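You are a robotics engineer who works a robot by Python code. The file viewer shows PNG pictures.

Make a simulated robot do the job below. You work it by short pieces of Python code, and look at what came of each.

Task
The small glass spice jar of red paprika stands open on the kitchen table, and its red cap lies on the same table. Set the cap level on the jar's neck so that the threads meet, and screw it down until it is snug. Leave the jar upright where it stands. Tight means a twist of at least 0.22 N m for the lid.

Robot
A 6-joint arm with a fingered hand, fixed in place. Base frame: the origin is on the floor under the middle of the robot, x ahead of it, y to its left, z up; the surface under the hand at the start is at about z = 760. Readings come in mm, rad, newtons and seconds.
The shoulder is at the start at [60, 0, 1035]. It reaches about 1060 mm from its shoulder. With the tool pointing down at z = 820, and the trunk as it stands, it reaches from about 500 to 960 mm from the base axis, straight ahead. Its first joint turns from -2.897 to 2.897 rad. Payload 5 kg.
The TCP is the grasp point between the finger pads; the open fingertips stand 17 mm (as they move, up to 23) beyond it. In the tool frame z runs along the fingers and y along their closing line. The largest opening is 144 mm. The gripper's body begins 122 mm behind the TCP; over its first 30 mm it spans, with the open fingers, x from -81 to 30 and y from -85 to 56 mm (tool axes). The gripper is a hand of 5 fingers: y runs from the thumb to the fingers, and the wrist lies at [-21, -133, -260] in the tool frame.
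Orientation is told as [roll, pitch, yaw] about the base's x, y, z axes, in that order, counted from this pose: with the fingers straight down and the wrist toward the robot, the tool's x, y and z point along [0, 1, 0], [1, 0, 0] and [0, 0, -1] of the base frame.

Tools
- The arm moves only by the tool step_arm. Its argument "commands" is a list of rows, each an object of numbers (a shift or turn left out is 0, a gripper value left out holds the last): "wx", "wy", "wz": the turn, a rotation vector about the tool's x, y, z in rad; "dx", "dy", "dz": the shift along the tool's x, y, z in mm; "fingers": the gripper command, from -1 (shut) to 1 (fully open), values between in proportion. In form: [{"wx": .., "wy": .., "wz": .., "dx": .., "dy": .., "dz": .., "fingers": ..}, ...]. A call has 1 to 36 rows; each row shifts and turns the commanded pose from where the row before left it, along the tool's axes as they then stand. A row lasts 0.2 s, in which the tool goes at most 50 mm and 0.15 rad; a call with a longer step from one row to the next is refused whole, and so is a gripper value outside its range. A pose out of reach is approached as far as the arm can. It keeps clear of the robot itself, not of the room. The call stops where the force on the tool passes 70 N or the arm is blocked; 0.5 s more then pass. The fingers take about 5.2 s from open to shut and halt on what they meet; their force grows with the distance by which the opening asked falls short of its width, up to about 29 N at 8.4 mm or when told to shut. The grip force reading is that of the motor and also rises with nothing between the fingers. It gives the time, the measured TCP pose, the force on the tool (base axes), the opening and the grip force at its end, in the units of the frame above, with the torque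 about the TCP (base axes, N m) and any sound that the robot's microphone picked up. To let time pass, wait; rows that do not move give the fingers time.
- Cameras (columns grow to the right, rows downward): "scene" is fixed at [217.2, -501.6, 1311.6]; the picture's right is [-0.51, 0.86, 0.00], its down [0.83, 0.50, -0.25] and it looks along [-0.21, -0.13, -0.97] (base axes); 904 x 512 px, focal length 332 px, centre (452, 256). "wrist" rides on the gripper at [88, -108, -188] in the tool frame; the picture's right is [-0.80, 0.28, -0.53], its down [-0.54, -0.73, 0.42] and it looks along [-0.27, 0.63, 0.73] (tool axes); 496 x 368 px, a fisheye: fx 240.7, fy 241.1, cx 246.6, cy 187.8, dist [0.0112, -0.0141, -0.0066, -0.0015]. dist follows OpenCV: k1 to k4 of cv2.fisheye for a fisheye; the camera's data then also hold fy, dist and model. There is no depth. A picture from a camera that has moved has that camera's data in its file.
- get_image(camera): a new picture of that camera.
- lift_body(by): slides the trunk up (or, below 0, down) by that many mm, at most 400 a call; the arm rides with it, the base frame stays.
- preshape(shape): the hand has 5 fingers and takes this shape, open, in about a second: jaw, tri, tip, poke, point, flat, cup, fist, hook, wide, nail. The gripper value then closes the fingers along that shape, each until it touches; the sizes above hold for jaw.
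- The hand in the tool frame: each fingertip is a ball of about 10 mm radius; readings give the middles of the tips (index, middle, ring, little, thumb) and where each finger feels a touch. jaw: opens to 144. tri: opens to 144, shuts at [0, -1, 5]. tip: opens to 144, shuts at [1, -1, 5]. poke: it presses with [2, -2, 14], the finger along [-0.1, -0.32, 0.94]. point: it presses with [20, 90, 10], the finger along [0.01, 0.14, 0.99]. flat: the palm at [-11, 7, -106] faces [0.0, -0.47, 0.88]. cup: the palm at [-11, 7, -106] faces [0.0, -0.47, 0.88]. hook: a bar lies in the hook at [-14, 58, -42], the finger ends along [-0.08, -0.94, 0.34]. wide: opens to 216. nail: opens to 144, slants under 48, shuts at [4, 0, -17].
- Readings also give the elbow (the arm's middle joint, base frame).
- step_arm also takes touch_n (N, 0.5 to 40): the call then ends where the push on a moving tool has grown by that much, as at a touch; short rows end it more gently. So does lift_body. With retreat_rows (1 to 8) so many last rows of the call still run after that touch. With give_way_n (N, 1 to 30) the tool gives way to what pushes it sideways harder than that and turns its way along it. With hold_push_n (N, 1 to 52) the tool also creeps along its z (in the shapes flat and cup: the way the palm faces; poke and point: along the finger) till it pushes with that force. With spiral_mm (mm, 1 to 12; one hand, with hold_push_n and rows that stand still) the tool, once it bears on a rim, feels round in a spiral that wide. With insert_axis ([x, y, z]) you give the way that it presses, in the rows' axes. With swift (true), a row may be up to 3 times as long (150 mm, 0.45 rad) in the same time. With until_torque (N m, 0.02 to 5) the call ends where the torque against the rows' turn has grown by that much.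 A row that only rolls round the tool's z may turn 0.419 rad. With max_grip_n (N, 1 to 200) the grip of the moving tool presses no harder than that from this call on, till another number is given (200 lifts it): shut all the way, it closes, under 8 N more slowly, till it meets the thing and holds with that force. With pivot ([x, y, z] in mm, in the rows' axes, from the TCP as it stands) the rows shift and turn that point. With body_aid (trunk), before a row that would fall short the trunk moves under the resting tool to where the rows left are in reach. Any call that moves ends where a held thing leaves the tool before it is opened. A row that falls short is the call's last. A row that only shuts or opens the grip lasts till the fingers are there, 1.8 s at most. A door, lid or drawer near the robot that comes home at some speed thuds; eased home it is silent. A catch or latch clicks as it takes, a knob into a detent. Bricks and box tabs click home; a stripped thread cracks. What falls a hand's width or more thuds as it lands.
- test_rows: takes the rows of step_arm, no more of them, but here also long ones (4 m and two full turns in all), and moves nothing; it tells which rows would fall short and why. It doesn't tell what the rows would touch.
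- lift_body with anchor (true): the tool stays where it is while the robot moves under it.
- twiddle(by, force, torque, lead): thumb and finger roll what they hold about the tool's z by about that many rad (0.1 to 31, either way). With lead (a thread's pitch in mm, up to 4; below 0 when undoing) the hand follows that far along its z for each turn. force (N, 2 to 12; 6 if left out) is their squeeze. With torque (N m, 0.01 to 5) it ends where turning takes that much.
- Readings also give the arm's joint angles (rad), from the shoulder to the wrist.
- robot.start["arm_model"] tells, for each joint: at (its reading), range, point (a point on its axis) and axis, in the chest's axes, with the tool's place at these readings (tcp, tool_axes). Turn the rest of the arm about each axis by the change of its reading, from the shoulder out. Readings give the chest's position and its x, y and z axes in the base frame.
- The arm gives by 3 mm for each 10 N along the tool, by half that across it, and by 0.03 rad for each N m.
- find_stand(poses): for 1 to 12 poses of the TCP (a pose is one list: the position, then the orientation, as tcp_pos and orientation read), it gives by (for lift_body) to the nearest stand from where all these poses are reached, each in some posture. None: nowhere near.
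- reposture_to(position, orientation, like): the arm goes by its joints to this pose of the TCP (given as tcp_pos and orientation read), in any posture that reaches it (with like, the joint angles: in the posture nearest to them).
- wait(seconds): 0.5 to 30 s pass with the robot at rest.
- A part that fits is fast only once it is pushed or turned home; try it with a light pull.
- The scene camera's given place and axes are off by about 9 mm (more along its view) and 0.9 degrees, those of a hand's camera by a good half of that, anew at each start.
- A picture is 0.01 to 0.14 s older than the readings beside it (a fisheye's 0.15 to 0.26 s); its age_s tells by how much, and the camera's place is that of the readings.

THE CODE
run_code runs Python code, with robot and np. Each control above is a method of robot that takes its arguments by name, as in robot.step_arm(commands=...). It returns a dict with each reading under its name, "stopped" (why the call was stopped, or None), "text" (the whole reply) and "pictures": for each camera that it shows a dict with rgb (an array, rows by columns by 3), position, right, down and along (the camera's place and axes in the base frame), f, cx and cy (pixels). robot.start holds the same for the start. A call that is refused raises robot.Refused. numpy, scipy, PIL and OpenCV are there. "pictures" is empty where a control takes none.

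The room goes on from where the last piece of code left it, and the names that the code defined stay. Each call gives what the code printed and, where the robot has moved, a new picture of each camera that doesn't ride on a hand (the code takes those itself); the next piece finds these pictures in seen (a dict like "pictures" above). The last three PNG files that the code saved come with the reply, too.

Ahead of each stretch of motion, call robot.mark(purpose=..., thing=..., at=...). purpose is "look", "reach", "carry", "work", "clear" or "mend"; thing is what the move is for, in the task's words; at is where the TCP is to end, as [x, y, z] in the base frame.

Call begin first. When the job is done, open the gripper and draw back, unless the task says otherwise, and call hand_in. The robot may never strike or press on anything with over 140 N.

Request:
begin()

```text
The code runs in /workdir/runs/start0.
t: 0.0
tcp_pos: [23.3, -538.9, 1011.7]
orientation: [0.001, 0.0, -0.002]
force: [-0.5, 0.3, -0.4]
torque: [0.0, -0.03, -0.02]
finger_gap: 143.7
grasp_force: 0.0
shape: jaw
fingertips: [[9.7, 81.4, 4.9], [-15.9, 82.1, 5.8], [-38.5, 83.0, -0.2], [-61.5, 79.8, -25.8], [0.0, -83.4, 2.5]]
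joint angles: [1.864, 0.412, 0.0, 1.428, 0.028, 1.85, -2.548]
elbow: [8.1, -168.9, 1345.9]
trunk travel left (down, up): [-444.0, 146.0]
chest position: [-0.4, -2.5, 1035.3]
chest axes: [[1.0, 0.0, 0.0008], [0.0, 1.0, 0.0012], [-0.0008, -0.0012, 1.0]]
at 0 s; pictures: scene
```

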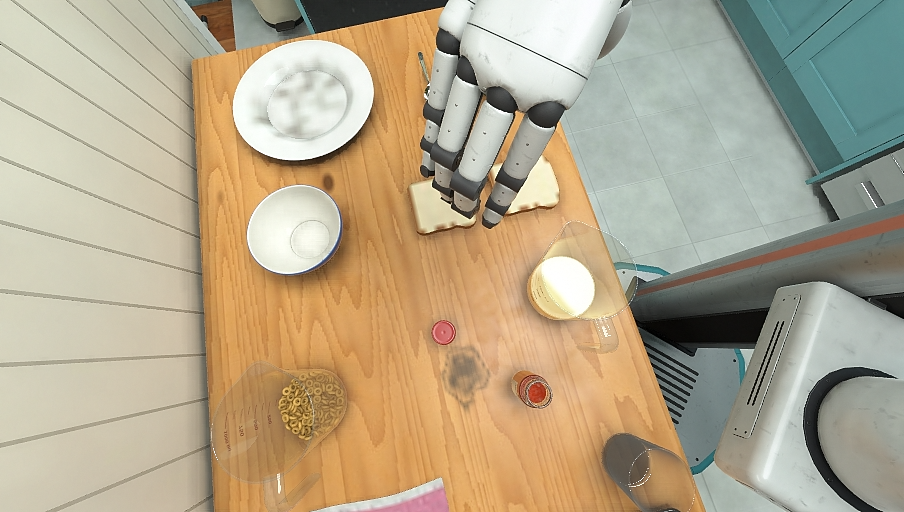

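```python
import json
from PIL import Image
s=robot.start
for k,v in s.items():
    if k not in('pictures','text'): print(k,v)
print(s['text'])
for k,p in s['pictures'].items(): print(k,{a:b for a,b in p.items() if a!='rgb'})
r=robot.get_image(camera='wrist'); W0=r['pictures']['wrist']; print({a:b for a,b in W0.items() if a!='rgb'})
r=robot.get_image(camera='scene'); S0=r['pictures']['scene']
Image.fromarray(W0['rgb']).resize((992,736),Image.LANCZOS).save('w.png')
Image.fromarray(S0['rgb']).crop((400,290,600,430)).resize((1200,840),Image.LANCZOS).save('s.png')
```

```text
stopped None
t 0.0
tcp_pos [23.3, -538.9, 1011.7]
orientation [0.001, 0.0, -0.002]
force [-0.5, 0.3, -0.4]
torque [0.0, -0.03, -0.02]
finger_gap 143.7
grasp_force 0.0
shape jaw
fingertips [[9.7, 81.4, 4.9], [-15.9, 82.1, 5.8], [-38.5, 83.0, -0.2], [-61.5, 79.8, -25.8], [0.0, -83.4, 2.5]]
joint angles [1.864, 0.412, 0.0, 1.428, 0.028, 1.85, -2.548]
elbow [8.1, -168.9, 1345.9]
trunk travel left (down, up) [-444.0, 146.0]
chest position [-0.4, -2.5, 1035.3]
chest axes [[1.0, 0.0, 0.0008], [0.0, 1.0, 0.0012], [-0.0008, -0.0012, 1.0]]
arm_model {'at': [1.86454, 0.41103, 0.0, 1.42785, 0.0288, 1.84918, -2.54888], 'range': [[-2.86234, 2.86234], [-1.46608, 2.05949], [0.0, 0.0], [0.03491, 2.56563], [-2.86234, 2.86234], [-2.86234, 2.86234], [-3.00197, 3.00197]], 'point': [[60.7, 1.0, -171.4], [60.8, 1.2, 0.2], [48.6, -39.2, 97.5], [9.7, -168.0, 309.1], [-29.9, -299.1, 312.2], [-107.9, -556.7, 238.6], [-65.8, -556.8, 182.7]], 'axis': [[-0.0008, -0.0012, -1.0], [0.9572, -0.2895, -0.0004], [0.0, 0.0, 0.0], [0.9572, -0.2895, -0.0004], [-0.2794, -0.9233, -0.2637], [0.6869, -0.7187, -0.1082], [0.6009, -0.0013, -0.7993]], 'slides': [False, False, False, False, False, False, False], 'tcp': [25.2, -535.8, -21.7], 'tool_axes':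 [[0.0005, 1.0, -0.0013], [1.0, -0.0005, -0.0012], [-0.0012, -0.0013, -1.0]]}
t: 0.0
tcp_pos: [23.3, -538.9, 1011.7]
orientation: [0.001, 0.0, -0.002]
force: [-0.5, 0.3, -0.4]
torque: [0.0, -0.03, -0.02]
finger_gap: 143.7
grasp_force: 0.0
shape: jaw
fingertips: [[9.7, 81.4, 4.9], [-15.9, 82.1, 5.8], [-38.5, 83.0, -0.2], [-61.5, 79.8, -25.8], [0.0, -83.4, 2.5]]
joint angles: [1.864, 0.412, 0.0, 1.428, 0.028, 1.85, -2.548]
elbow: [8.1, -168.9, 1345.9]
trunk travel left (down, up): [-444.0, 146.0]
chest position: [-0.4, -2.5, 1035.3]
chest axes: [[1.0, 0.0, 0.0008], [0.0, 1.0, 0.0012], [-0.0008, -0.0012, 1.0]]
scene {'position': array([ 217.2, -501.6, 1311.6]), 'right': array([-0.5147,  0.8573,  0.    ]), 'down': array([ 0.8301,  0.4984, -0.2503]), 'along': array([-0.2146, -0.1288, -0.9682]), 'f': 332.3, 'cx': 452.0, 'cy': 256.0, 'age_s': 0.081}
wrist {'position': array([ -84. , -452.1, 1200.7]), 'right': array([ 0.2833, -0.7966,  0.5339]), 'down': array([-0.726 , -0.542 , -0.4235]), 'along': array([ 0.6266, -0.2677, -0.7319]), 'f': 240.7, 'cx': 246.6, 'cy': 187.8, 'fy': 241.1, 'dist': array([ 0.0112, -0.0141, -0.0066, -0.0015]), 'model': 'fisheye', 'age_s': 0.252}
{'position': array([ -84. , -452.1, 1200.7]), 'right': array([ 0.2833, -0.7966,  0.5339]), 'down': array([-0.726 , -0.542 , -0.4235]), 'along': array([ 0.6266, -0.2677, -0.7319]), 'f': 240.7, 'cx': 246.6, 'cy': 187.8, 'fy': 241.1, 'dist': array([ 0.0112, -0.0141, -0.0066, -0.0015]), 'model': 'fisheye', 'age_s': 0.252}
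at 0 s; pictures: w.png, s.png
```

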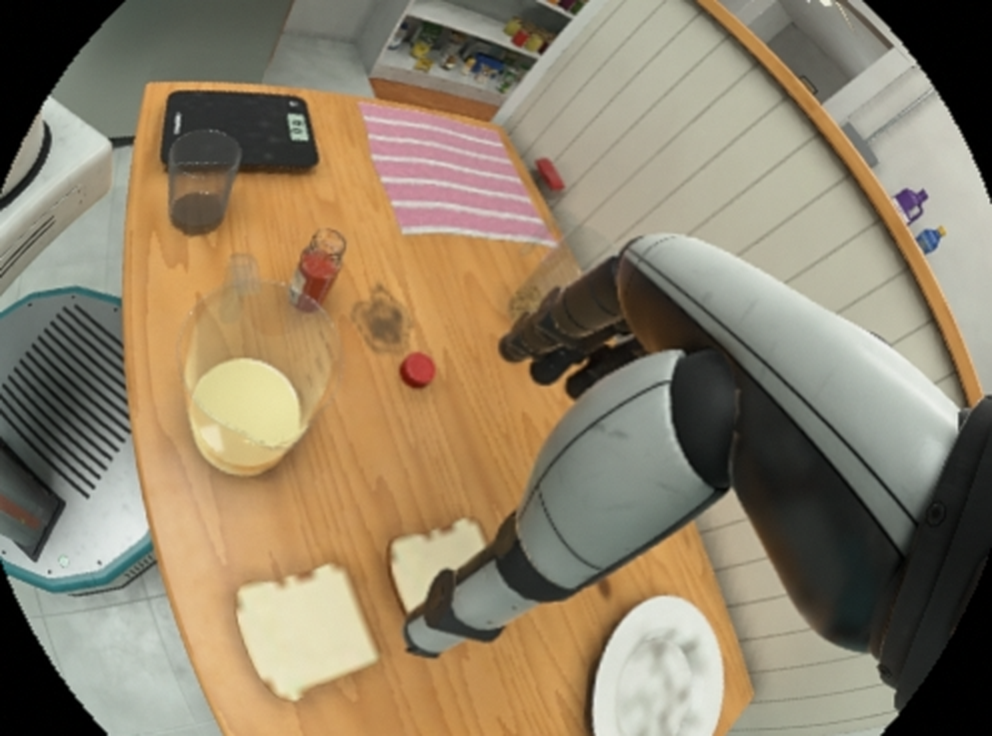

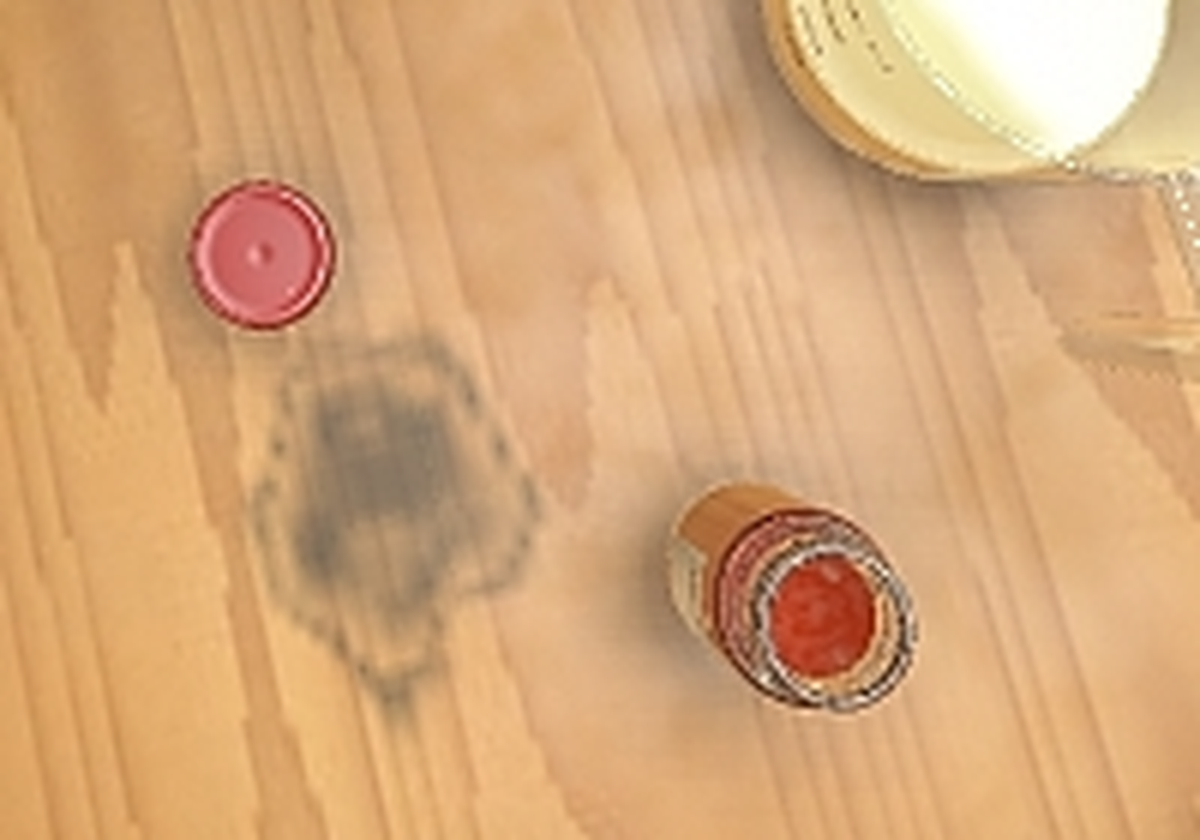

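```python
import cv2
from scipy.spatial.transform import Rotation as Rot
def ray(p,u,v):
    if p.get('model')=='fisheye':
        K=np.array([[p['f'],0,p['cx']],[0,p['fy'],p['cy']],[0,0,1.]])
        x,y=cv2.fisheye.undistortPoints(np.array([[[u,v]]],float),K,np.array(p['dist'],float))[0,0]
    else:
        x,y=(u-p['cx'])/p['f'],(v-p['cy'])/p['f']
    d=x*np.array(p['right'])+y*np.array(p['down'])+np.array(p['along'])
    return np.array(p['position'],float),d/np.linalg.norm(d)
def onz(p,u,v,z):
    o,d=ray(p,u,v); return o+d*(z-o[2])/d[2]
def proj(p,P):
    P=np.atleast_2d(P).astype(float)-p['position']
    c=np.stack([P@p['right'],P@p['down'],P@p['along']],1)
    if p.get('model')=='fisheye':
        rr=np.hypot(c[:,0],c[:,1]); th=np.arctan2(rr,c[:,2]); k=p['dist']
        td=th*(1+k[0]*th**2+k[1]*th**4+k[2]*th**6+k[3]*th**8)
        return np.stack([p['cx']+p['f']*td*c[:,0]/rr,p['cy']+p['fy']*td*c[:,1]/rr],1)
    return np.stack([p['cx']+p['f']*c[:,0]/c[:,2],p['cy']+p['f']*c[:,1]/c[:,2]],1)
def tri(rays):
    A=np.zeros((3,3));b=np.zeros(3)
    for o,d in rays:
        M=np.eye(3)-np.outer(d,d);A+=M;b+=M@o
    P=np.linalg.solve(A,b)
    return P,[np.linalg.norm(np.cross(P-o,d)) for o,d in rays]
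def zoom(p,box,s,name):
    Image.fromarray(p['rgb']).crop(box).resize(((box[2]-box[0])*s,(box[3]-box[1])*s),Image.BICUBIC).save(name)
zoom(W0,(130,100,240,210),9,'w.png')
print('cap',tri([ray(S0,443.3,332),ray(W0,209,184)]))
print('jar top',tri([ray(S0,539,393.7),ray(W0,164,121)]))
print('jar bot',tri([ray(S0,524.5,383),ray(W0,153,147)]))
for n,(u,v) in dict(cap=(443.3,332),jarb=(524.5,383),jug=(556,291),glass=(628,460),cer=(315,400),bowl=(305,238)).items(): print(n,onz(S0,u,v,760))
```

```text
cap (array([ 211.68303918, -519.49741099,  797.39564841]), [np.float64(0.7958072006813213), np.float64(0.7958072006813357)])
jar top (array([ 215.04906504, -377.84874237,  875.20962488]), [np.float64(0.7039819639591376), np.float64(0.7039819639591017)])
jar bot (array([ 212.58538271, -379.50056204,  794.26648878]), [np.float64(1.1228165691696868), np.float64(1.1228165691697336)])
cap [ 211.13599729 -521.64075607  760.        ]
jarb [ 212.19980452 -372.63964982  760.        ]
jug [  57.32978957 -395.11158905  760.        ]
glass [ 228.2108986  -191.23400046  760.        ]
cer [ 400.26192637 -638.01487411  760.        ]
bowl [ 198.78163241 -810.75188825  760.        ]
at 0 s; pictures: w.png
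```

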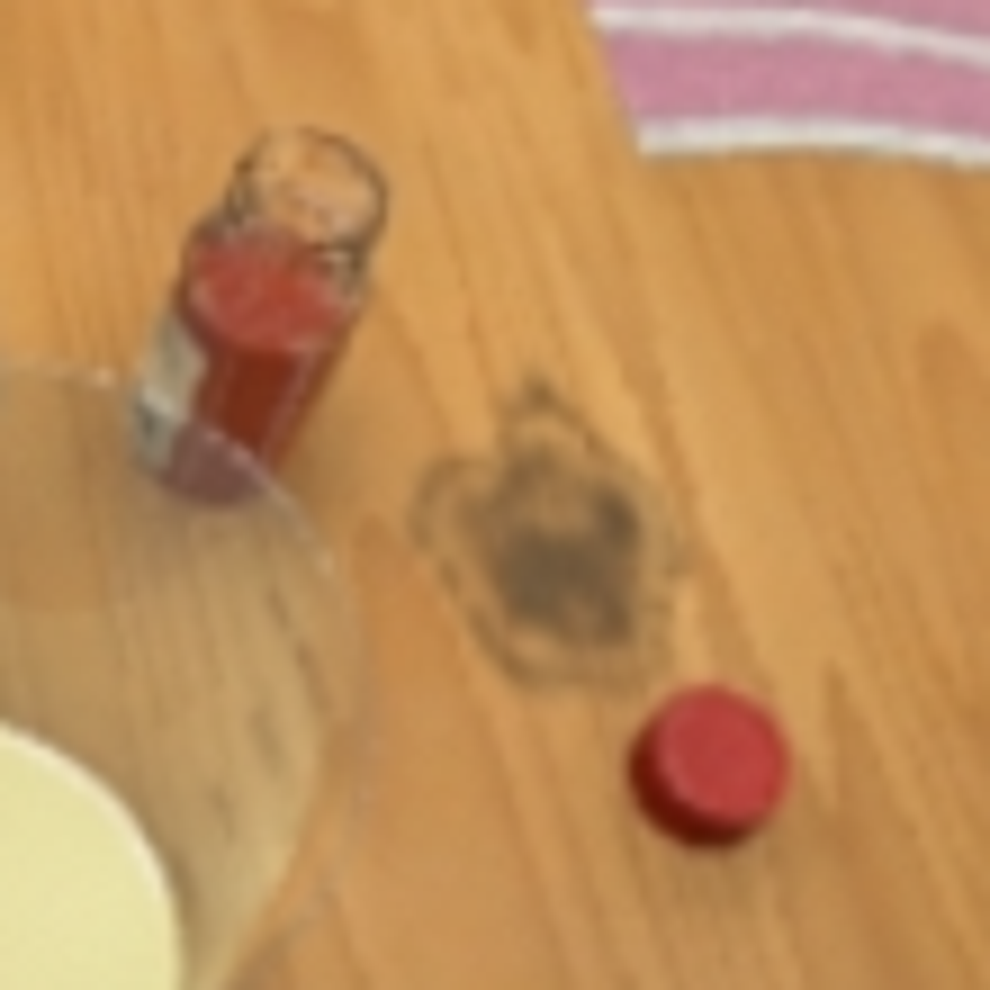

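```python
def avg(cam,n=6):
    ps=[robot.get_image(camera=cam)['pictures'][cam] for _ in range(n)]
    p=dict(ps[-1]); p['rgb']=np.mean([q['rgb'].astype(float) for q in ps],0).round().astype(np.uint8); return p
W0=avg('wrist');S0=avg('scene')
def ortho(p,z,x0=-150,x1=550,y0=-800,y1=-150,s=1.4):
    xs=np.arange(x0,x1,1/s); ys=np.arange(y1,y0,-1/s)
    X,Y=np.meshgrid(xs,ys); uv=proj(p,np.stack([X.ravel(),Y.ravel(),np.full(X.size,z)],1)).reshape(*X.shape,2).astype(np.float32)
    return cv2.remap(p['rgb'],uv[...,0],uv[...,1],cv2.INTER_CUBIC)
Image.fromarray(ortho(S0,775)).save('s.png');Image.fromarray(ortho(W0,775)).save('w.png')
zoom(S0,(490,200,720,512),4,'z.png')
print(robot.get_image(camera='scene').keys())
```

```text
dict_keys(['stopped', 'text', 'taken', 'pictures'])
at 0 s; pictures: s.png, w.png, z.png
```

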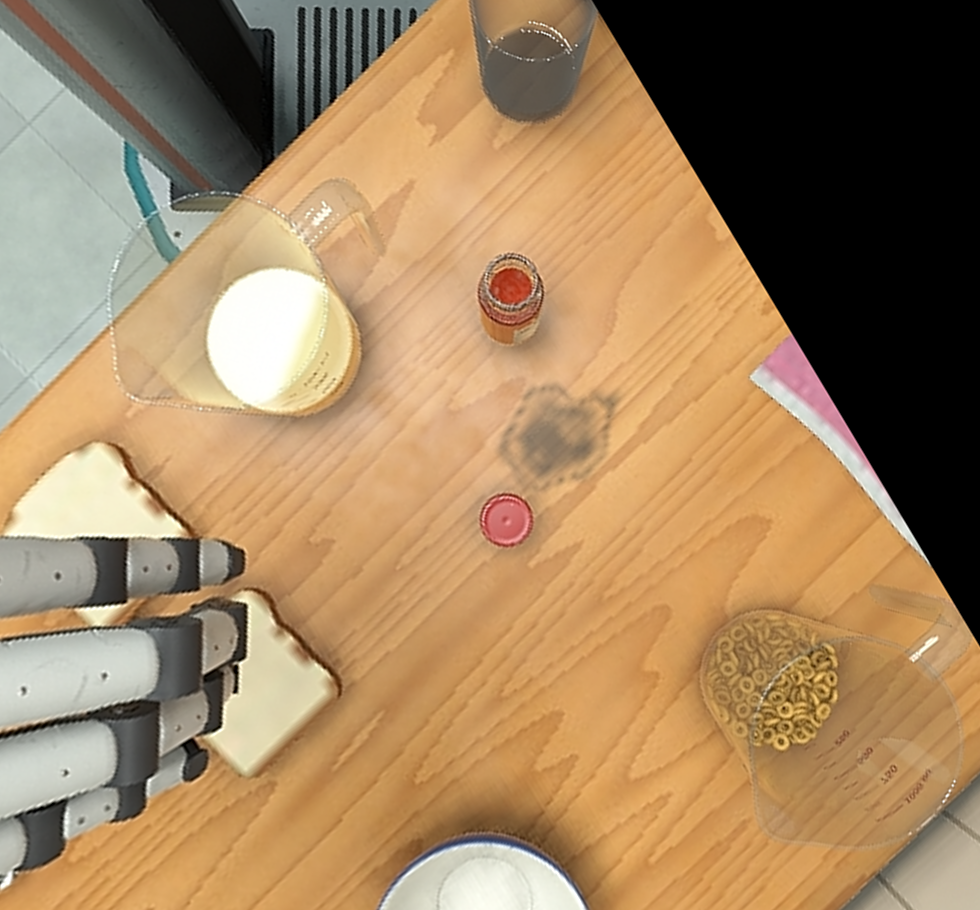

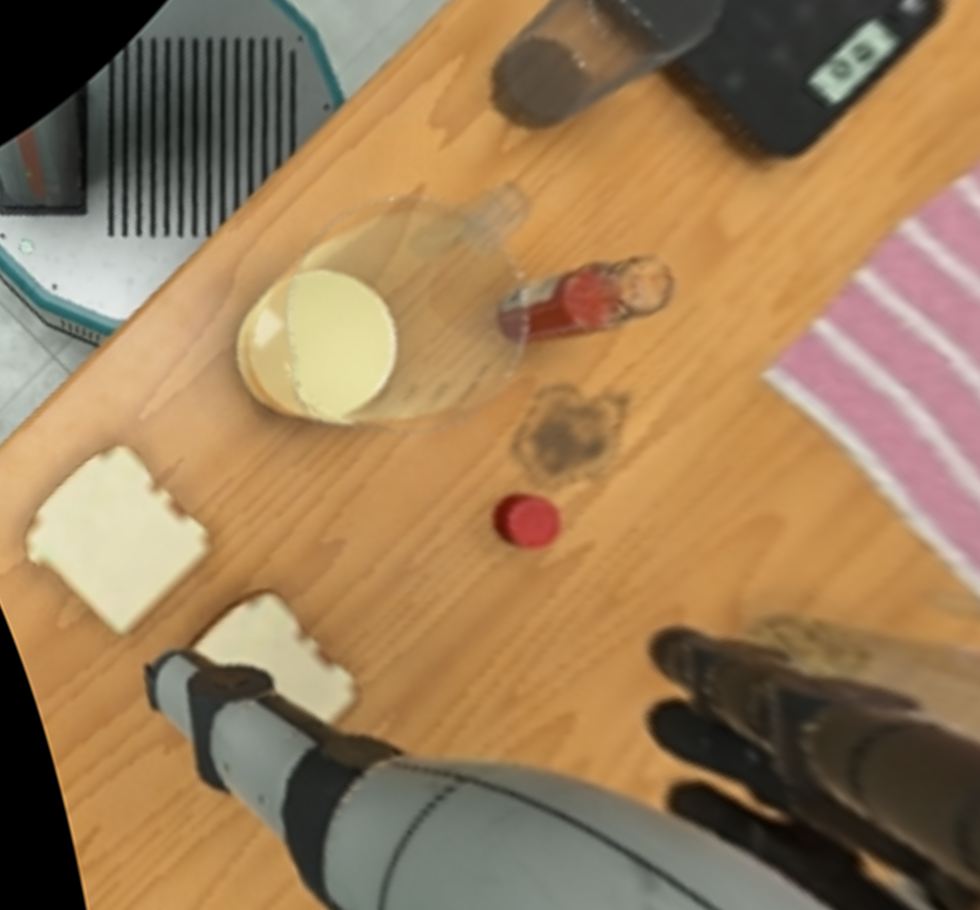

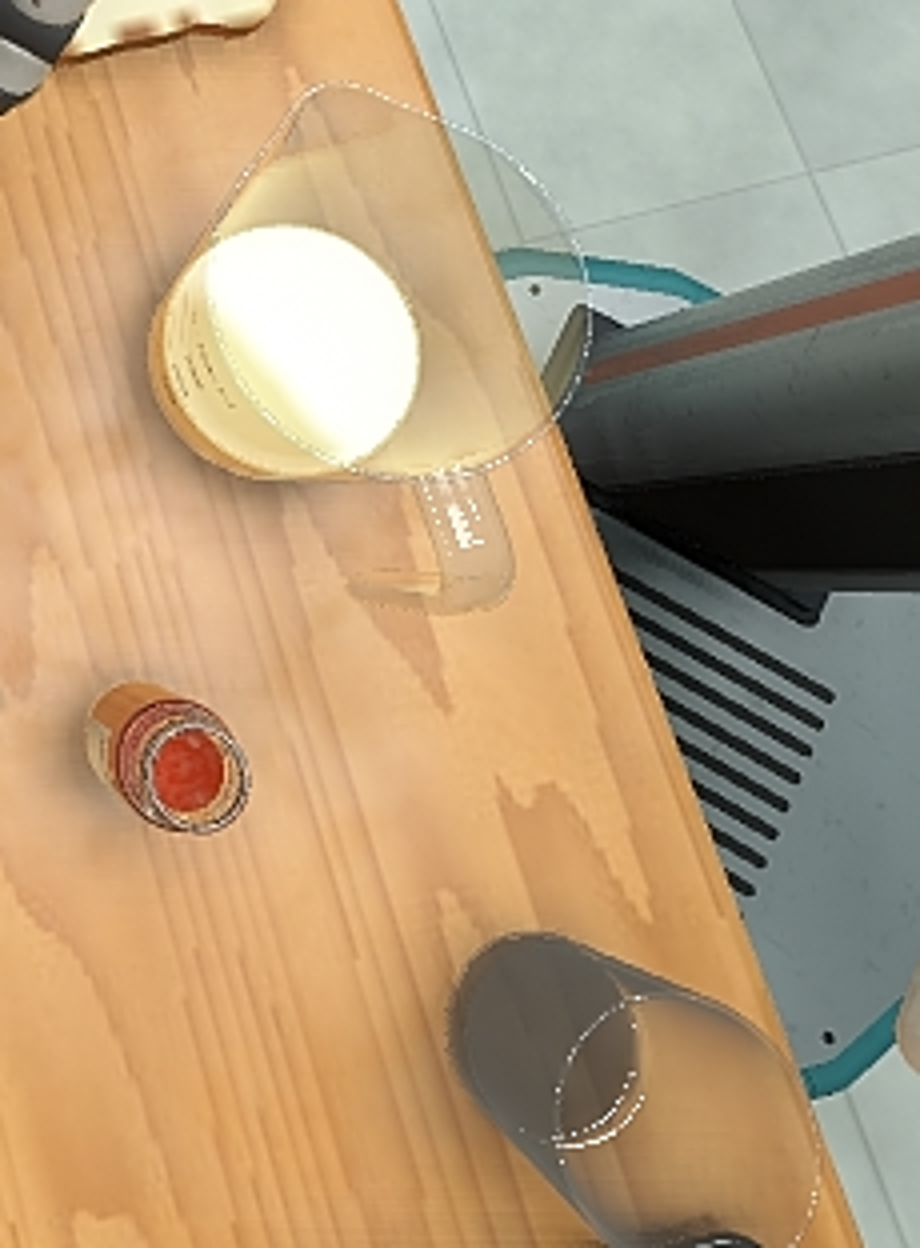

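```python
from scipy.optimize import least_squares
AM=robot.start['arm_model']; q0=np.array(AM['at']); CH=np.array(robot.start['chest position'])
R0=np.array([[0,1,0],[1,0,0],[0,0,-1.]]).T
def Rt(o): return Rot.from_euler('xyz',o).as_matrix()@R0
def fk(q,pts=False):
    R=np.eye(3);t=np.zeros(3);P=[]
    for i in range(7):
        a=np.array(AM['axis'][i]);p=np.array(AM['point'][i]);P.append(R@p+t+CH)
        if i==2: continue
        Ri=Rot.from_rotvec(a/np.linalg.norm(a)*(q[i]-q0[i])).as_matrix()
        t=t+R@(p-Ri@p);R=R@Ri
    if pts: return np.array(P)
    return R@np.array(AM['tcp'])+t+CH,R@np.array(AM['tool_axes']).T
def ik(P,R,qs):
    def f(x):
        q=np.insert(x,2,0);p,r=fk(q);return np.r_[p-P,300*Rot.from_matrix(r@R.T).as_rotvec()]
    s=least_squares(f,np.delete(qs,2),method='lm');return np.insert(s.x,2,0),np.linalg.norm(s.fun)
np.set_printoptions(precision=2,suppress=True,linewidth=160)
for name,P in (('cap',[211,-521,785]),('jar',[214,-376,865])):
    q=q0.copy()
    for a in np.linspace(0,1,10): q,e=ik(np.array(s['tcp_pos'])*(1-a)+a*np.array(P),Rt([0,0,0]),q)
    for sg in (1,-1):
        qq=q.copy()
        for y in range(0,200,5):
            qq,e=ik(np.array(P),Rt([0,0,np.radians(sg*y)]),qq)
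            if y%15==0 or e>1: print(name,sg*y,qq,round(e,1),fk(qq,True)[3].round())
            if e>1: break
```

```text
cap 0 [ 1.54  0.58  0.    1.79  0.53  1.11 -2.4 ] 0.0 [  68. -227. 1310.]
cap 15 [ 1.52  0.65  0.    1.66  0.35  1.31 -2.57] 0.0 [  72. -247. 1293.]
cap 30 [ 1.5   0.73  0.    1.53  0.17  1.5  -2.76] 0.0 [  80. -264. 1274.]
cap 45 [ 1.46  0.79  0.    1.41 -0.01  1.68 -2.96] 0.0 [  92. -279. 1256.]
cap 60 [ 1.41  0.85  0.    1.31 -0.19  1.84 -3.17] 0.0 [ 106. -289. 1240.]
cap 75 [ 1.36  0.89  0.    1.24 -0.37  1.96 -3.39] 0.0 [ 122. -294. 1229.]
cap 90 [ 1.31  0.91  0.    1.2  -0.53  2.04 -3.61] 0.0 [ 138. -294. 1222.]
cap 105 [ 1.26  0.91  0.    1.2  -0.67  2.07 -3.8 ] 0.0 [ 153. -290. 1222.]
cap 120 [ 1.21  0.89  0.    1.24 -0.77  2.03 -3.96] 0.0 [ 166. -281. 1229.]
cap 135 [ 1.16  0.85  0.    1.32 -0.85  1.94 -4.08] 0.0 [ 176. -268. 1241.]
cap 150 [ 1.12  0.79  0.    1.42 -0.91  1.81 -4.18] 0.0 [ 183. -251. 1257.]
cap 165 [ 1.08  0.72  0.    1.54 -0.96  1.65 -4.25] 0.0 [ 184. -233. 1275.]
cap 180 [ 1.05  0.65  0.    1.66 -1.01  1.48 -4.31] 0.0 [ 182. -214. 1294.]
cap 195 [ 1.04  0.57  0.    1.79 -1.07  1.29 -4.36] 0.0 [ 175. -195. 1311.]
cap 0 [ 1.54  0.58  0.    1.79  0.53  1.11 -2.4 ] 0.0 [  68. -227. 1310.]
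cap -15 [ 1.54  0.5   0.    1.91  0.73  0.91 -2.25] 0.0 [  67. -206. 1327.]
cap -30 [ 1.52  0.43  0.    2.03  0.94  0.69 -2.11] 0.0 [  70. -185. 1340.]
cap -45 [ 1.48  0.37  0.    2.13  1.18  0.48 -1.98] 0.0 [  76. -166. 1351.]
cap -60 [ 1.41  0.33  0.    2.2   1.5   0.25 -1.92] 0.0 [  84. -151. 1358.]
cap -75 [ 1.33  0.31  0.    2.24  2.78  0.05 -2.82] 0.0 [  94. -141. 1361.]
cap -90 [ 1.25  0.3   0.    2.24  4.56  0.22 -4.41] 0.0 [ 106. -137. 1361.]
cap -105 [ 1.17  0.33  0.    2.2   4.79  0.45 -4.48] 0.0 [ 120. -140. 1358.]
cap -120 [ 1.1   0.37  0.    2.13  4.94  0.67 -4.47] 0.0 [ 135. -148. 1351.]
cap -135 [ 1.06  0.43  0.    2.04  5.05  0.88 -4.44] 0.0 [ 150. -161. 1341.]
cap -150 [ 1.04  0.5   0.    1.92  5.14  1.09 -4.4 ] 0.0 [ 164. -177. 1327.]
cap -165 [ 1.04  0.57  0.    1.79  5.21  1.29 -4.36] 0.0 [ 175. -195. 1311.]
cap -180 [ 1.05  0.65  0.    1.66  5.27  1.48 -4.31] 0.0 [ 182. -214. 1294.]
cap -195 [ 1.08  0.72  0.    1.54  5.32  1.65 -4.25] 0.0 [ 184. -233. 1275.]
jar 0 [ 1.52  0.1   0.    2.24  0.53  1.12 -2.37] 0.0 [  64.  -76. 1383.]
jar 15 [ 1.5   0.19  0.    2.13  0.37  1.29 -2.56] 0.0 [  68. -105. 1376.]
jar 30 [ 1.47  0.26  0.    2.03  0.21  1.44 -2.74] 0.0 [  74. -129. 1367.]
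jar 45 [ 1.42  0.33  0.    1.94  0.05  1.59 -2.92] 0.0 [  83. -149. 1358.]
jar 60 [ 1.36  0.38  0.    1.87 -0.1   1.71 -3.11] 0.0 [  95. -164. 1350.]
jar 75 [ 1.3   0.42  0.    1.81 -0.26  1.81 -3.3 ] 0.0 [ 108. -173. 1344.]
jar 90 [ 1.24  0.44  0.    1.78 -0.4   1.88 -3.48] 0.0 [ 121. -176. 1339.]
jar 105 [ 1.17  0.44  0.    1.77 -0.54  1.92 -3.65] 0.0 [ 133. -174. 1338.]
jar 120 [ 1.11  0.43  0.    1.78 -0.65  1.91 -3.81] 0.0 [ 143. -166. 1340.]
jar 135 [ 1.05  0.41  0.    1.82 -0.75  1.87 -3.94] 0.0 [ 149. -153. 1345.]
jar 150 [ 0.99  0.37  0.    1.88 -0.83  1.8  -4.06] 0.0 [ 151. -137. 1352.]
jar 165 [ 0.93  0.31  0.    1.96 -0.9   1.7  -4.16] 0.0 [ 147. -118. 1360.]
jar 180 [ 0.89  0.24  0.    2.06 -0.97  1.57 -4.25] 0.0 [ 138.  -97. 1369.]
jar 195 [ 0.86  0.17  0.    2.16 -1.03  1.43 -4.33] 0.0 [ 124.  -75. 1378.]
jar 0 [ 1.52  0.1   0.    2.24  0.53  1.12 -2.37] 0.0 [  64.  -76. 1383.]
jar -15 [ 1.52  0.02  0.    2.34  0.68  0.93 -2.18] 0.0 [  63.  -46. 1389.]
jar -30 [ 1.49 -0.07  0.    2.44  0.82  0.73 -1.95] 0.0 [  62.  -14. 1391.]
jar -45 [ 1.42 -0.15  0.    2.52  0.91  0.5  -1.65] 0.0 [  58.   15. 1391.]
jar -60 [ 1.32 -0.22  0.    2.58  0.77  0.26 -1.11] 0.0 [  51.   36. 1389.]
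jar -75 [ 1.2  -0.24  0.    2.6  -0.48  0.18  0.48] 0.0 [  44.   43. 1388.]
jar -90 [ 1.07 -0.23  0.    2.59 -1.1   0.41  1.27] 0.0 [  41.   35. 1389.]
jar -105 [ 0.96 -0.17  0.    2.54 -1.19  0.66  1.53] 0.0 [  48.   17. 1391.]
jar -120 [ 0.89 -0.09  0.    2.46 -1.18  0.89  1.68] 0.0 [  64.   -5. 1391.]
jar -135 [ 0.85 -0.01  0.    2.37 -1.14  1.09  1.78] 0.0 [  85.  -29. 1389.]
jar -150 [ 0.84  0.08  0.    2.27 -1.08  1.27  1.87] 0.0 [ 106.  -52. 1385.]
jar -165 [ 0.86  0.17  0.    2.16 -1.03  1.43  1.95] 0.0 [ 124.  -75. 1378.]
jar -180 [ 0.89  0.24  0.    2.06 -0.97  1.57  2.04] 0.0 [ 138.  -97. 1369.]
jar -195 [ 0.93  0.31  0.    1.96 -0.9   1.7   2.12] 0.0 [ 147. -118. 1360.]
at 0 s; pictures: none, as the robot has not moved
```

```python
print('housing',tri([ray(S0,718,462),ray(W0,55,70)]))
print('spout',tri([ray(S0,570,221),ray(W0,141,228)]))
print('handle',tri([ray(S0,609,347),ray(W0,121,130)]))
print('glass rim',tri([ray(S0,662,485),ray(W0,102,77)]))
CH0=CH.copy()
for dz in (-40,-80,-150):
    CH=CH0+[0,0,dz]; P=[214,-376,860]
    q,e=ik(np.array(P),Rt([0,0,0]),np.array([1.52,.1,0,2.24,.53,1.12,-2.37]))
    for y in range(5,50,5): q,e=ik(np.array(P),Rt([0,0,np.radians(y)]),q)
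    for y in range(45,-96,-5):
        q,e=ik(np.array(P),Rt([0,0,np.radians(y)]),q)
        if y%15==0: print(dz,y,q,round(e,1))
CH=CH0
# patch matching on the table plane
def hp(im):
    g=np.log(im.astype(np.float32).mean(2)+10); return cv2.GaussianBlur(g,(0,0),1.6)-cv2.GaussianBlur(g,(0,0),8)
def match(pa,pb,z,pts,half=28,rng=22,s=1.0,thr=.6):
    out=[]
    for x,y in pts:
        m=half+rng+15
        A=hp(ortho(pa,z,x-m,x+m,y-m,y+m,s));B=hp(ortho(pb,z,x-m,x+m,y-m,y+m,s))
        c=int(m*s);h=int(half*s);g=int(rng*s)
        r=cv2.matchTemplate(B[c-h-g:c+h+g+1,c-h-g:c+h+g+1],A[c-h:c+h+1,c-h:c+h+1],cv2.TM_CCOEFF_NORMED)
        i,j=np.unravel_index(r.argmax(),r.shape)
        if r.max()<thr or min(i,j)<1 or max(i,j)>2*g-1: continue
        gr=np.array([r[i,j+1]-r[i,j-1],r[i+1,j]-r[i-1,j]])/2
        hxy=(r[i+1,j+1]+r[i-1,j-1]-r[i+1,j-1]-r[i-1,j+1])/4
        H=-np.array([[r[i,j+1]+r[i,j-1]-2*r[i,j],hxy],[hxy,r[i+1,j]+r[i-1,j]-2*r[i,j]]])
        ev=np.linalg.eigvalsh(H)
        if ev[0]<=0: continue
        d=np.linalg.solve(H,gr)
        out.append((x,y,(j-g+d[0])/s,-(i-g+d[1])/s,r.max(),ev[0]/ev[1]))
    return np.array(out)
pts=[(x,y) for x in range(-120,460,40) for y in range(-720,-160,40)]
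m=match(S0,W0,780,pts);print(m)
```

```text
housing (array([ 169.15, -141.64,  869.11]), [np.float64(15.101373938991573), np.float64(15.101373938991538)])
spout (array([  13.31, -449.37,  915.41]), [np.float64(0.4315082791313925), np.float64(0.43150827913146367)])
handle (array([ 126.37, -340.16,  902.7 ]), [np.float64(1.246852596648408), np.float64(1.2468525966484327)])
glass rim (array([ 229.86, -208.51,  865.71]), [np.float64(2.168142085492125), np.float64(2.1681420854921387)])
-40 45 [ 1.42  0.27  0.    1.92  0.01  1.68 -2.92] 0.0
-40 30 [ 1.47  0.21  0.    2.01  0.16  1.53 -2.72] 0.0
-40 15 [ 1.5   0.13  0.    2.11  0.31  1.37 -2.52] 0.0
-40 0 [ 1.52  0.04  0.    2.21  0.46  1.2  -2.32] 0.0
-40 -15 [ 1.52 -0.05  0.    2.31  0.59  1.01 -2.1 ] 0.0
-40 -30 [ 1.49 -0.15  0.    2.41  0.69  0.8  -1.83] 0.0
-40 -45 [ 1.42 -0.23  0.    2.49  0.7   0.58 -1.47] 0.0
-40 -60 [ 1.32 -0.3   0.    2.54  0.46  0.37 -0.85] 0.0
-40 -75 [ 1.2  -0.33  0.    2.56 -0.33  0.31  0.25] 0.0
-40 -90 [ 1.07 -0.31  0.    2.55 -0.89  0.5   1.01] 0.0
-80 45 [ 1.42  0.22  0.    1.88 -0.04  1.78 -2.92] 0.0
-80 30 [ 1.47  0.15  0.    1.97  0.11  1.63 -2.71] 0.0
-80 15 [ 1.5   0.07  0.    2.07  0.25  1.47 -2.49] 0.0
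-80 0 [ 1.52 -0.02  0.    2.17  0.38  1.29 -2.27] 0.0
-80 -15 [ 1.52 -0.12  0.    2.27  0.49  1.1  -2.02] 0.0
-80 -30 [ 1.49 -0.22  0.    2.36  0.56  0.89 -1.72] 0.0
-80 -45 [ 1.42 -0.31  0.    2.44  0.53  0.68 -1.33] 0.0
-80 -60 [ 1.32 -0.37  0.    2.49  0.28  0.5  -0.72] 0.0
-80 -75 [ 1.2  -0.4   0.    2.51 -0.29  0.46  0.13] 0.0
-80 -90 [ 1.07 -0.38  0.    2.5  -0.77  0.61  0.8 ] 0.0
-150 45 [ 1.42  0.15  0.    1.78 -0.14  1.98 -2.94] 0.0
-150 30 [ 1.47  0.08  0.    1.87  0.01  1.82 -2.69] 0.0
-150 15 [ 1.5  -0.01  0.    1.97  0.15  1.64 -2.45] 0.0
-150 0 [ 1.52 -0.1   0.    2.07  0.27  1.46 -2.2 ] 0.0
-150 -15 [ 1.52 -0.2   0.    2.16  0.36  1.27 -1.92] 0.0
-150 -30 [ 1.49 -0.3   0.    2.25  0.39  1.07 -1.6 ] 0.0
-150 -45 [ 1.42 -0.39  0.    2.32  0.33  0.87 -1.19] 0.0
-150 -60 [ 1.32 -0.46  0.    2.37  0.1   0.72 -0.64] 0.0
-150 -75 [ 1.2  -0.49  0.    2.39 -0.3   0.7   0.01] 0.0
-150 -90 [ 1.07 -0.47  0.    2.38 -0.67  0.82  0.56] 0.0
[[-120.   -480.     14.01   -2.13    0.91    0.06]
 [ -80.   -480.     13.26   -2.51    0.8     0.58]
 [ -80.   -360.     16.36   10.14    0.6     0.06]
 [ -40.   -480.     12.76   -1.7     0.77    0.18]
 [ -40.   -400.      6.67   -0.01    0.74    0.04]
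 [ -40.   -360.      6.67   -0.02    0.65    0.04]
 [   0.   -400.     18.3    -7.13    0.77    0.17]
 [   0.   -360.     18.88   -7.26    0.64    0.05]
 [  40.   -520.    -19.43   18.39    0.66    0.31]
 [  40.   -480.      3.48   -1.94    0.82    0.12]
 [  80.   -600.     12.77   -2.02    0.73    0.24]
 [  80.   -560.      7.25    2.64    0.79    0.2 ]
 [  80.   -520.      4.82    0.22    0.91    0.12]
 [  80.   -280.     -0.92   -8.27    0.84    0.14]
 [ 120.   -640.     10.12    4.16    0.69    0.37]
 [ 120.   -600.     10.02    5.06    0.78    0.04]
 [ 120.   -560.      5.22    0.79    0.93    0.08]
 [ 120.   -520.     12.93    8.74    0.81    0.04]
 [ 120.   -360.     19.97   10.64    0.75    0.15]
 [ 120.   -280.      4.22   -1.93    0.61    0.15]
 [ 120.   -240.    -13.29  -19.92    0.68    0.06]
 [ 160.   -640.      5.37    0.12    0.94    0.07]
 [ 160.   -600.      4.97    0.19    0.91    0.04]
 [ 160.   -560.      5.      0.62    0.88    0.1 ]
 [ 160.   -520.      0.89   -3.21    0.82    0.04]
 [ 160.   -480.     -4.77   -9.      0.72    0.05]
 [ 160.   -280.      3.76   -2.46    0.71    0.17]
 [ 160.   -240.      3.25   -3.16    0.94    0.24]
 [ 200.   -640.      5.25   -0.08    0.93    0.11]
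 [ 200.   -600.      4.86    0.02    0.92    0.05]
 [ 200.   -560.      6.82    2.29    0.67    0.43]
 [ 200.   -520.      7.83    0.18    0.67    0.89]
 [ 200.   -480.      4.82   -0.37    0.82    0.53]
 [ 200.   -440.      5.04    0.72    0.81    0.27]
 [ 200.   -280.      4.     -0.72    0.67    0.07]
 [ 200.   -240.      1.27   -4.79    0.93    0.52]
 [ 200.   -200.      2.46   -5.63    0.62    0.52]
 [ 240.   -640.      5.66    0.14    0.91    0.15]
 [ 240.   -600.      5.25    0.38    0.9     0.08]
 [ 240.   -560.      5.93    1.69    0.77    0.14]
 [ 240.   -520.      4.97    0.48    0.65    0.23]
 [ 240.   -480.      4.63    0.45    0.92    0.6 ]
 [ 240.   -440.      4.75    0.79    0.95    0.54]
 [ 240.   -280.      4.03   -0.62    0.81    0.06]
 [ 240.   -240.      0.1    -4.4     0.9     0.24]
 [ 240.   -200.      1.9    -4.69    0.62    0.33]
 [ 280.   -560.      5.31    0.82    0.88    0.1 ]
 [ 280.   -520.      4.75    0.82    0.94    0.18]
 [ 280.   -480.      4.69    0.98    0.97    0.27]
 [ 280.   -440.      4.64    1.06    0.96    0.54]
 [ 280.   -280.      2.22   -1.8     0.75    0.07]
 [ 320.   -560.      6.95    2.4     0.65    0.18]
 [ 320.   -520.      5.34    1.34    0.75    0.09]
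 [ 320.   -480.      4.95    1.37    0.91    0.06]
 [ 320.   -440.      5.06    1.7     0.92    0.07]
 [ 320.   -280.     20.19   14.62    0.8     0.09]
 [ 360.   -560.      9.94    7.46    0.61    0.16]
 [ 360.   -520.      4.76    0.91    0.85    0.07]
 [ 360.   -480.      4.88    1.3     0.76    0.05]
 [ 360.   -440.      4.32    1.36    0.83    0.31]
 [ 360.   -400.      4.26    1.49    0.83    0.35]
 [ 360.   -240.     18.89   16.62    0.68    0.07]
 [ 400.   -560.     -0.23   -9.25    0.61    0.26]
 [ 400.   -520.      5.87    1.48    0.91    0.27]
 [ 400.   -480.      5.41    1.74    0.9     0.57]
 [ 440.   -560.     11.5     6.66    0.71    0.12]
 [ 440.   -520.      6.89    3.22    0.78    0.19]
 [ 440.   -480.     20.57  -20.53    0.63    0.03]]
at 0 s; pictures: none, as the robot has not moved
```

```python
last=robot.start
def show(r):
    global last; last=r
    print(r['text'])
def rows_for(poses,f=None,start=None):
    P,R=start if start else (np.array(last['tcp_pos']),Rt(last['orientation']))
    rows=[]
    for i,(P2,R2) in enumerate(poses):
        d=R.T@(P2-P);w=Rot.from_matrix(R.T@R2).as_rotvec()
        row=dict(zip(('dx','dy','dz','wx','wy','wz'),map(float,np.r_[d,w])))
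        if f is not None: row['fingers']=float(f[i] if np.ndim(f) else f)
        rows.append(row);P,R=P2,R2
    return rows
def line(P2,yaw,n,via=None,ease=True,rp=(0,0)):
    P,R=np.array(last['tcp_pos']),Rt(last['orientation']);P2=np.array(P2,float)
    w=Rot.from_matrix(R.T@Rt([rp[0],rp[1],yaw])).as_rotvec();out=[]
    for i in range(1,n+1):
        a=i/n
        if ease: a=.3*a+.7*(3*a*a-2*a**3)
        Q=P+(P2-P)*a if via is None else (1-a)**2*P+2*a*(1-a)*np.array(via,float)+a*a*P2
        out.append((Q,R@Rot.from_rotvec(w*a).as_matrix()))
    return out
gap=lambda g:2*g/144-1
Y0=np.radians(42)
robot.mark(purpose='reach',thing='red cap',at=[212,-520,790])
show(robot.preshape(shape='tri'))
rows=rows_for(line([212,-520,880],Y0,14,via=[175,-524,990]),gap(66))
print(robot.test_rows(commands=rows)['text'])
```

```text
t: 0.9
tcp_pos: [23.3, -539.4, 1012.1]
orientation: [0.001, -0.001, -0.003]
force: [-0.6, -0.3, 0.6]
torque: [0.02, -0.02, 0.0]
finger_gap: 143.4
grasp_force: 0.1
shape: tri
fingertips: [[13.0, 80.5, 4.5], [-12.5, 81.6, 6.2], [-36.9, -10.7, -75.9], [-52.3, -12.7, -80.6], [0.0, -83.4, 2.5]]
joint angles: [1.864, 0.412, 0.0, 1.424, 0.028, 1.852, -2.548]
elbow: [8.1, -168.9, 1345.9]
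trunk travel left (down, up): [-444.0, 146.0]
chest position: [-0.4, -2.5, 1035.3]
chest axes: [[1.0, 0.0, 0.0008], [0.0, 1.0, 0.0012], [-0.0008, -0.0012, 1.0]]
every row is in reach
fingertips at the last pose, as now bent (base frame): [[264.0, -454.0, 875.0], [282.0, -472.0, 874.0], [230.0, -552.0, 956.0], [238.0, -565.0, 961.0], [151.0, -573.0, 877.0]]
at 1 s; pictures: scene
```

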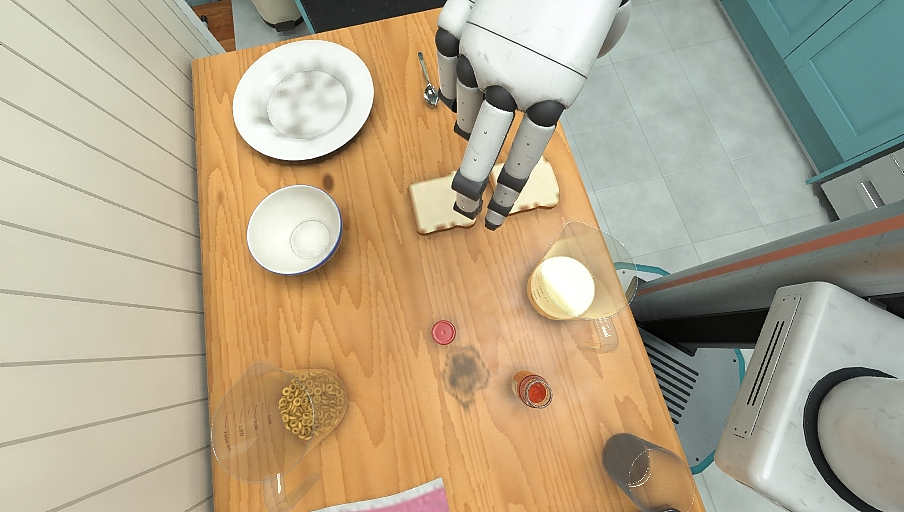

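```python
W1=avg('wrist');S1=avg('scene');L1=last
show(robot.step_arm(commands=rows))
W2=avg('wrist');S2=avg('scene');L2=last
zoom(W2,(0,0,496,368),3,'w.png')
```

```text
t: 5.0
tcp_pos: [213.8, -518.3, 879.7]
orientation: [0.003, -0.001, 0.733]
force: [-0.2, -1.2, -0.2]
torque: [-0.02, -0.01, -0.02]
finger_gap: 65.8
grasp_force: 0.2
shape: tri
fingertips: [[11.9, 43.3, 6.1], [-12.5, 43.0, 5.1], [-35.0, -10.4, -77.5], [-52.1, -12.2, -87.0], [0.3, -43.5, 4.3]]
joint angles: [1.461, 0.644, 0.0, 1.403, -0.07, 1.836, -2.911]
elbow: [84.8, -241.4, 1295.4]
joints allow a turn about the tool's z of: [1.745, 0.0]
trunk travel left (down, up): [-444.0, 146.0]
chest position: [-0.4, -1.6, 1035.1]
chest axes: [[1.0, 0.0, 0.0001], [0.0, 1.0, 0.0014], [-0.0001, -0.0014, 1.0]]
at 5 s; pictures: scene, w.png
```

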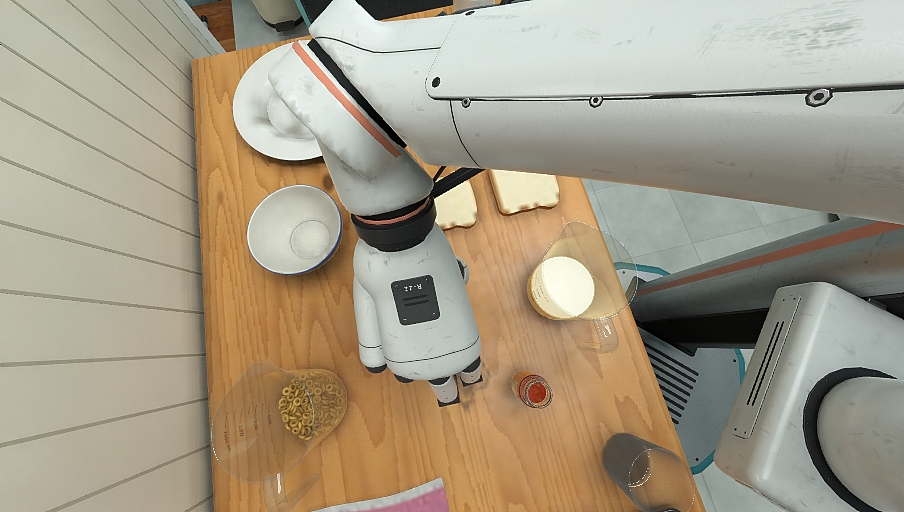

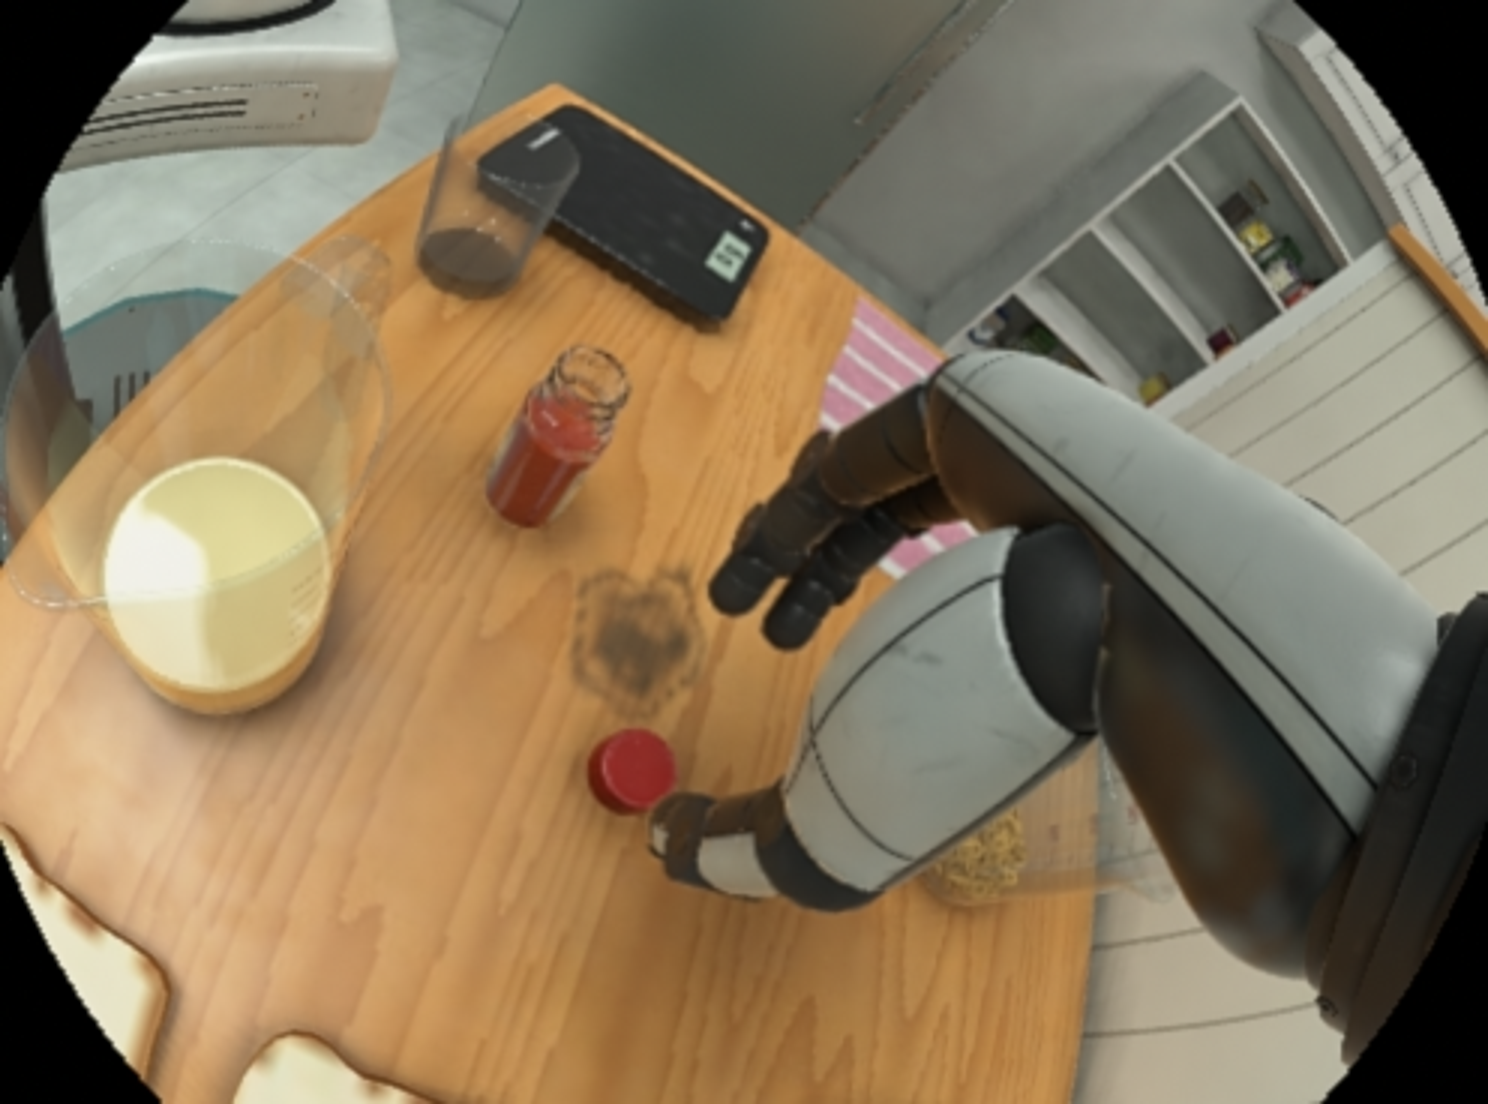

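```python
def corr(p,x):
    d=x[6:12] if p.get('model')=='fisheye' else x[:6]
    C=np.stack([p['right'],p['down'],p['along']],1); q=dict(p)
    q['position']=p['position']+C@d[:3]; C2=C@Rot.from_rotvec(d[3:]/1000).as_matrix()
    q['right'],q['down'],q['along']=C2.T; return q
def obs_for(pa,pb,x,pts,rng,thr=.8,cond=.1,half=24):
    a,b=corr(pa,x),corr(pb,x);z=x[12]
    m=match(a,b,z,pts,half=half,rng=rng,thr=thr); m=m[m[:,5]>cond]
    ua=proj(a,np.c_[m[:,:2],np.full(len(m),z)]);ub=proj(b,np.c_[m[:,:2]+m[:,2:4],np.full(len(m),z)])
    return (pa,pb,ua,ub),m
def res(x,OB,extra=None):
    r=[x[:3]/[5,5,9],x[3:6]/10,x[6:9]/[3,3,5],x[9:12]/6,[(x[12]-760)/20]]
    for pa,pb,ua,ub in OB:
        a,b=corr(pa,x),corr(pb,x)
        P=np.array([onz(a,u,v,x[12]) for u,v in ua])
        e=(proj(b,P)-ub)/.4; n=np.linalg.norm(e,axis=1,keepdims=True)+1e-9
        r.append((e/n*np.sqrt(np.log1p(n*n))).ravel())
    if extra: r.append(extra(x))
    return np.concatenate(r)
X=np.r_[np.zeros(12),782.]
pts=[(x,y) for x in range(-100,460,25) for y in range(-720,-160,25) if np.hypot(x-215,y+520)>55 and np.hypot(x-215,y+365)>55 and np.hypot(x-50,y+395)>90]
o1,m1=obs_for(S1,W1,X,pts,12);o2,m2=obs_for(S1,W2,X,pts,16)
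print(len(m1),len(m2));print(np.median(m1,0),np.median(m2,0))
sol=least_squares(res,X,args=([o1,o2],));X=sol.x;print(X,sol.cost)
for it in range(2):
    o1,m1=obs_for(S1,W1,X,pts,4);o2,m2=obs_for(S1,W2,X,pts,4)
    sol=least_squares(res,X,args=([o1,o2],));X=sol.x;print(X,sol.cost,len(m1),len(m2),np.median(abs(m1[:,2:4]),0),np.median(abs(m2[:,2:4]),0))
print(np.sqrt(np.diag(np.linalg.inv(sol.jac.T@sol.jac))))
def overlay(p,box,s,curves,name,gamma=1):
    im=np.array(Image.fromarray((255*(p['rgb']/255.)**gamma).astype(np.uint8)).crop(box).resize(((box[2]-box[0])*s,(box[3]-box[1])*s),Image.BICUBIC))
    for c,col in curves:
        for u,v in (proj(p,c)+.5-box[:2])*s: cv2.circle(im,(int(u),int(v)),1,col,-1)
    Image.fromarray(im).save(name)
def circ(c,r,n=48,R=np.eye(3)):
    a=np.linspace(0,2*np.pi,n,endpoint=False);return np.array(c)+r*np.c_[np.cos(a),np.sin(a),0*a]@R.T
def ball(p,c,r):
    d=c-p['position'];d/=np.linalg.norm(d);u=np.cross(d,[0,0,1.]);u/=np.linalg.norm(u);return circ(c,r,30,np.c_[u,np.cross(d,u),d])
def tips(L): return np.array(L['tcp_pos'])+np.array(L['fingertips'])@Rt(L['orientation']).T
w=corr(W2,X)
overlay(w,(180,170,300,300),8,[(ball(w,t,10),(0,255,0)) for t in tips(L2)]+[(ball(W2,t,10),(0,255,255)) for t in tips(L2)],'w.png',.6)
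print('cap',tri([ray(corr(S1,X),443.3,332),ray(corr(W1,X),209.5,184.2),ray(w,212.2,255.5)]))
print('jar',tri([ray(corr(S1,X),539,393.7),ray(corr(W1,X),164,121),ray(w,196.8,125)]))
```

```text
58 32
[ 237.5  -495.      3.8     0.64    0.91    0.17] [ 225.   -482.5     4.92    0.28    0.91    0.19]
[  4.19   6.44  -5.1   -1.69 -20.42   4.47   1.31   3.61  -3.04  -2.88  -5.21   4.43 763.27] 43.09045604914855
[  4.92   6.19  -4.48  -1.8  -20.2    4.08   0.9    3.01  -2.94  -2.96  -5.03   3.97 764.81] 33.548142689378516 48 43 [0.4  0.22] [0.34 0.47]
[  4.93   6.96  -4.99  -0.15 -20.28   4.2    0.85   3.05  -3.15  -3.03  -4.82   4.03 764.7 ] 36.23966603635129 47 44 [0.42 0.2 ] [0.36 0.35]
[2.2  2.62 3.67 4.06 3.73 4.66 2.04 1.93 2.8  2.93 2.69 3.74 3.7 ]
cap (array([ 221.37, -522.79,  778.4 ]), [np.float64(0.5599660431560013), np.float64(1.1888975150188712), np.float64(0.7559966725148703)])
jar (array([ 223.8 , -374.44,  862.15]), [np.float64(0.2525838734073527), np.float64(0.5257118679813011), np.float64(0.3536056849172521)])
at 5 s; pictures: w.png
```

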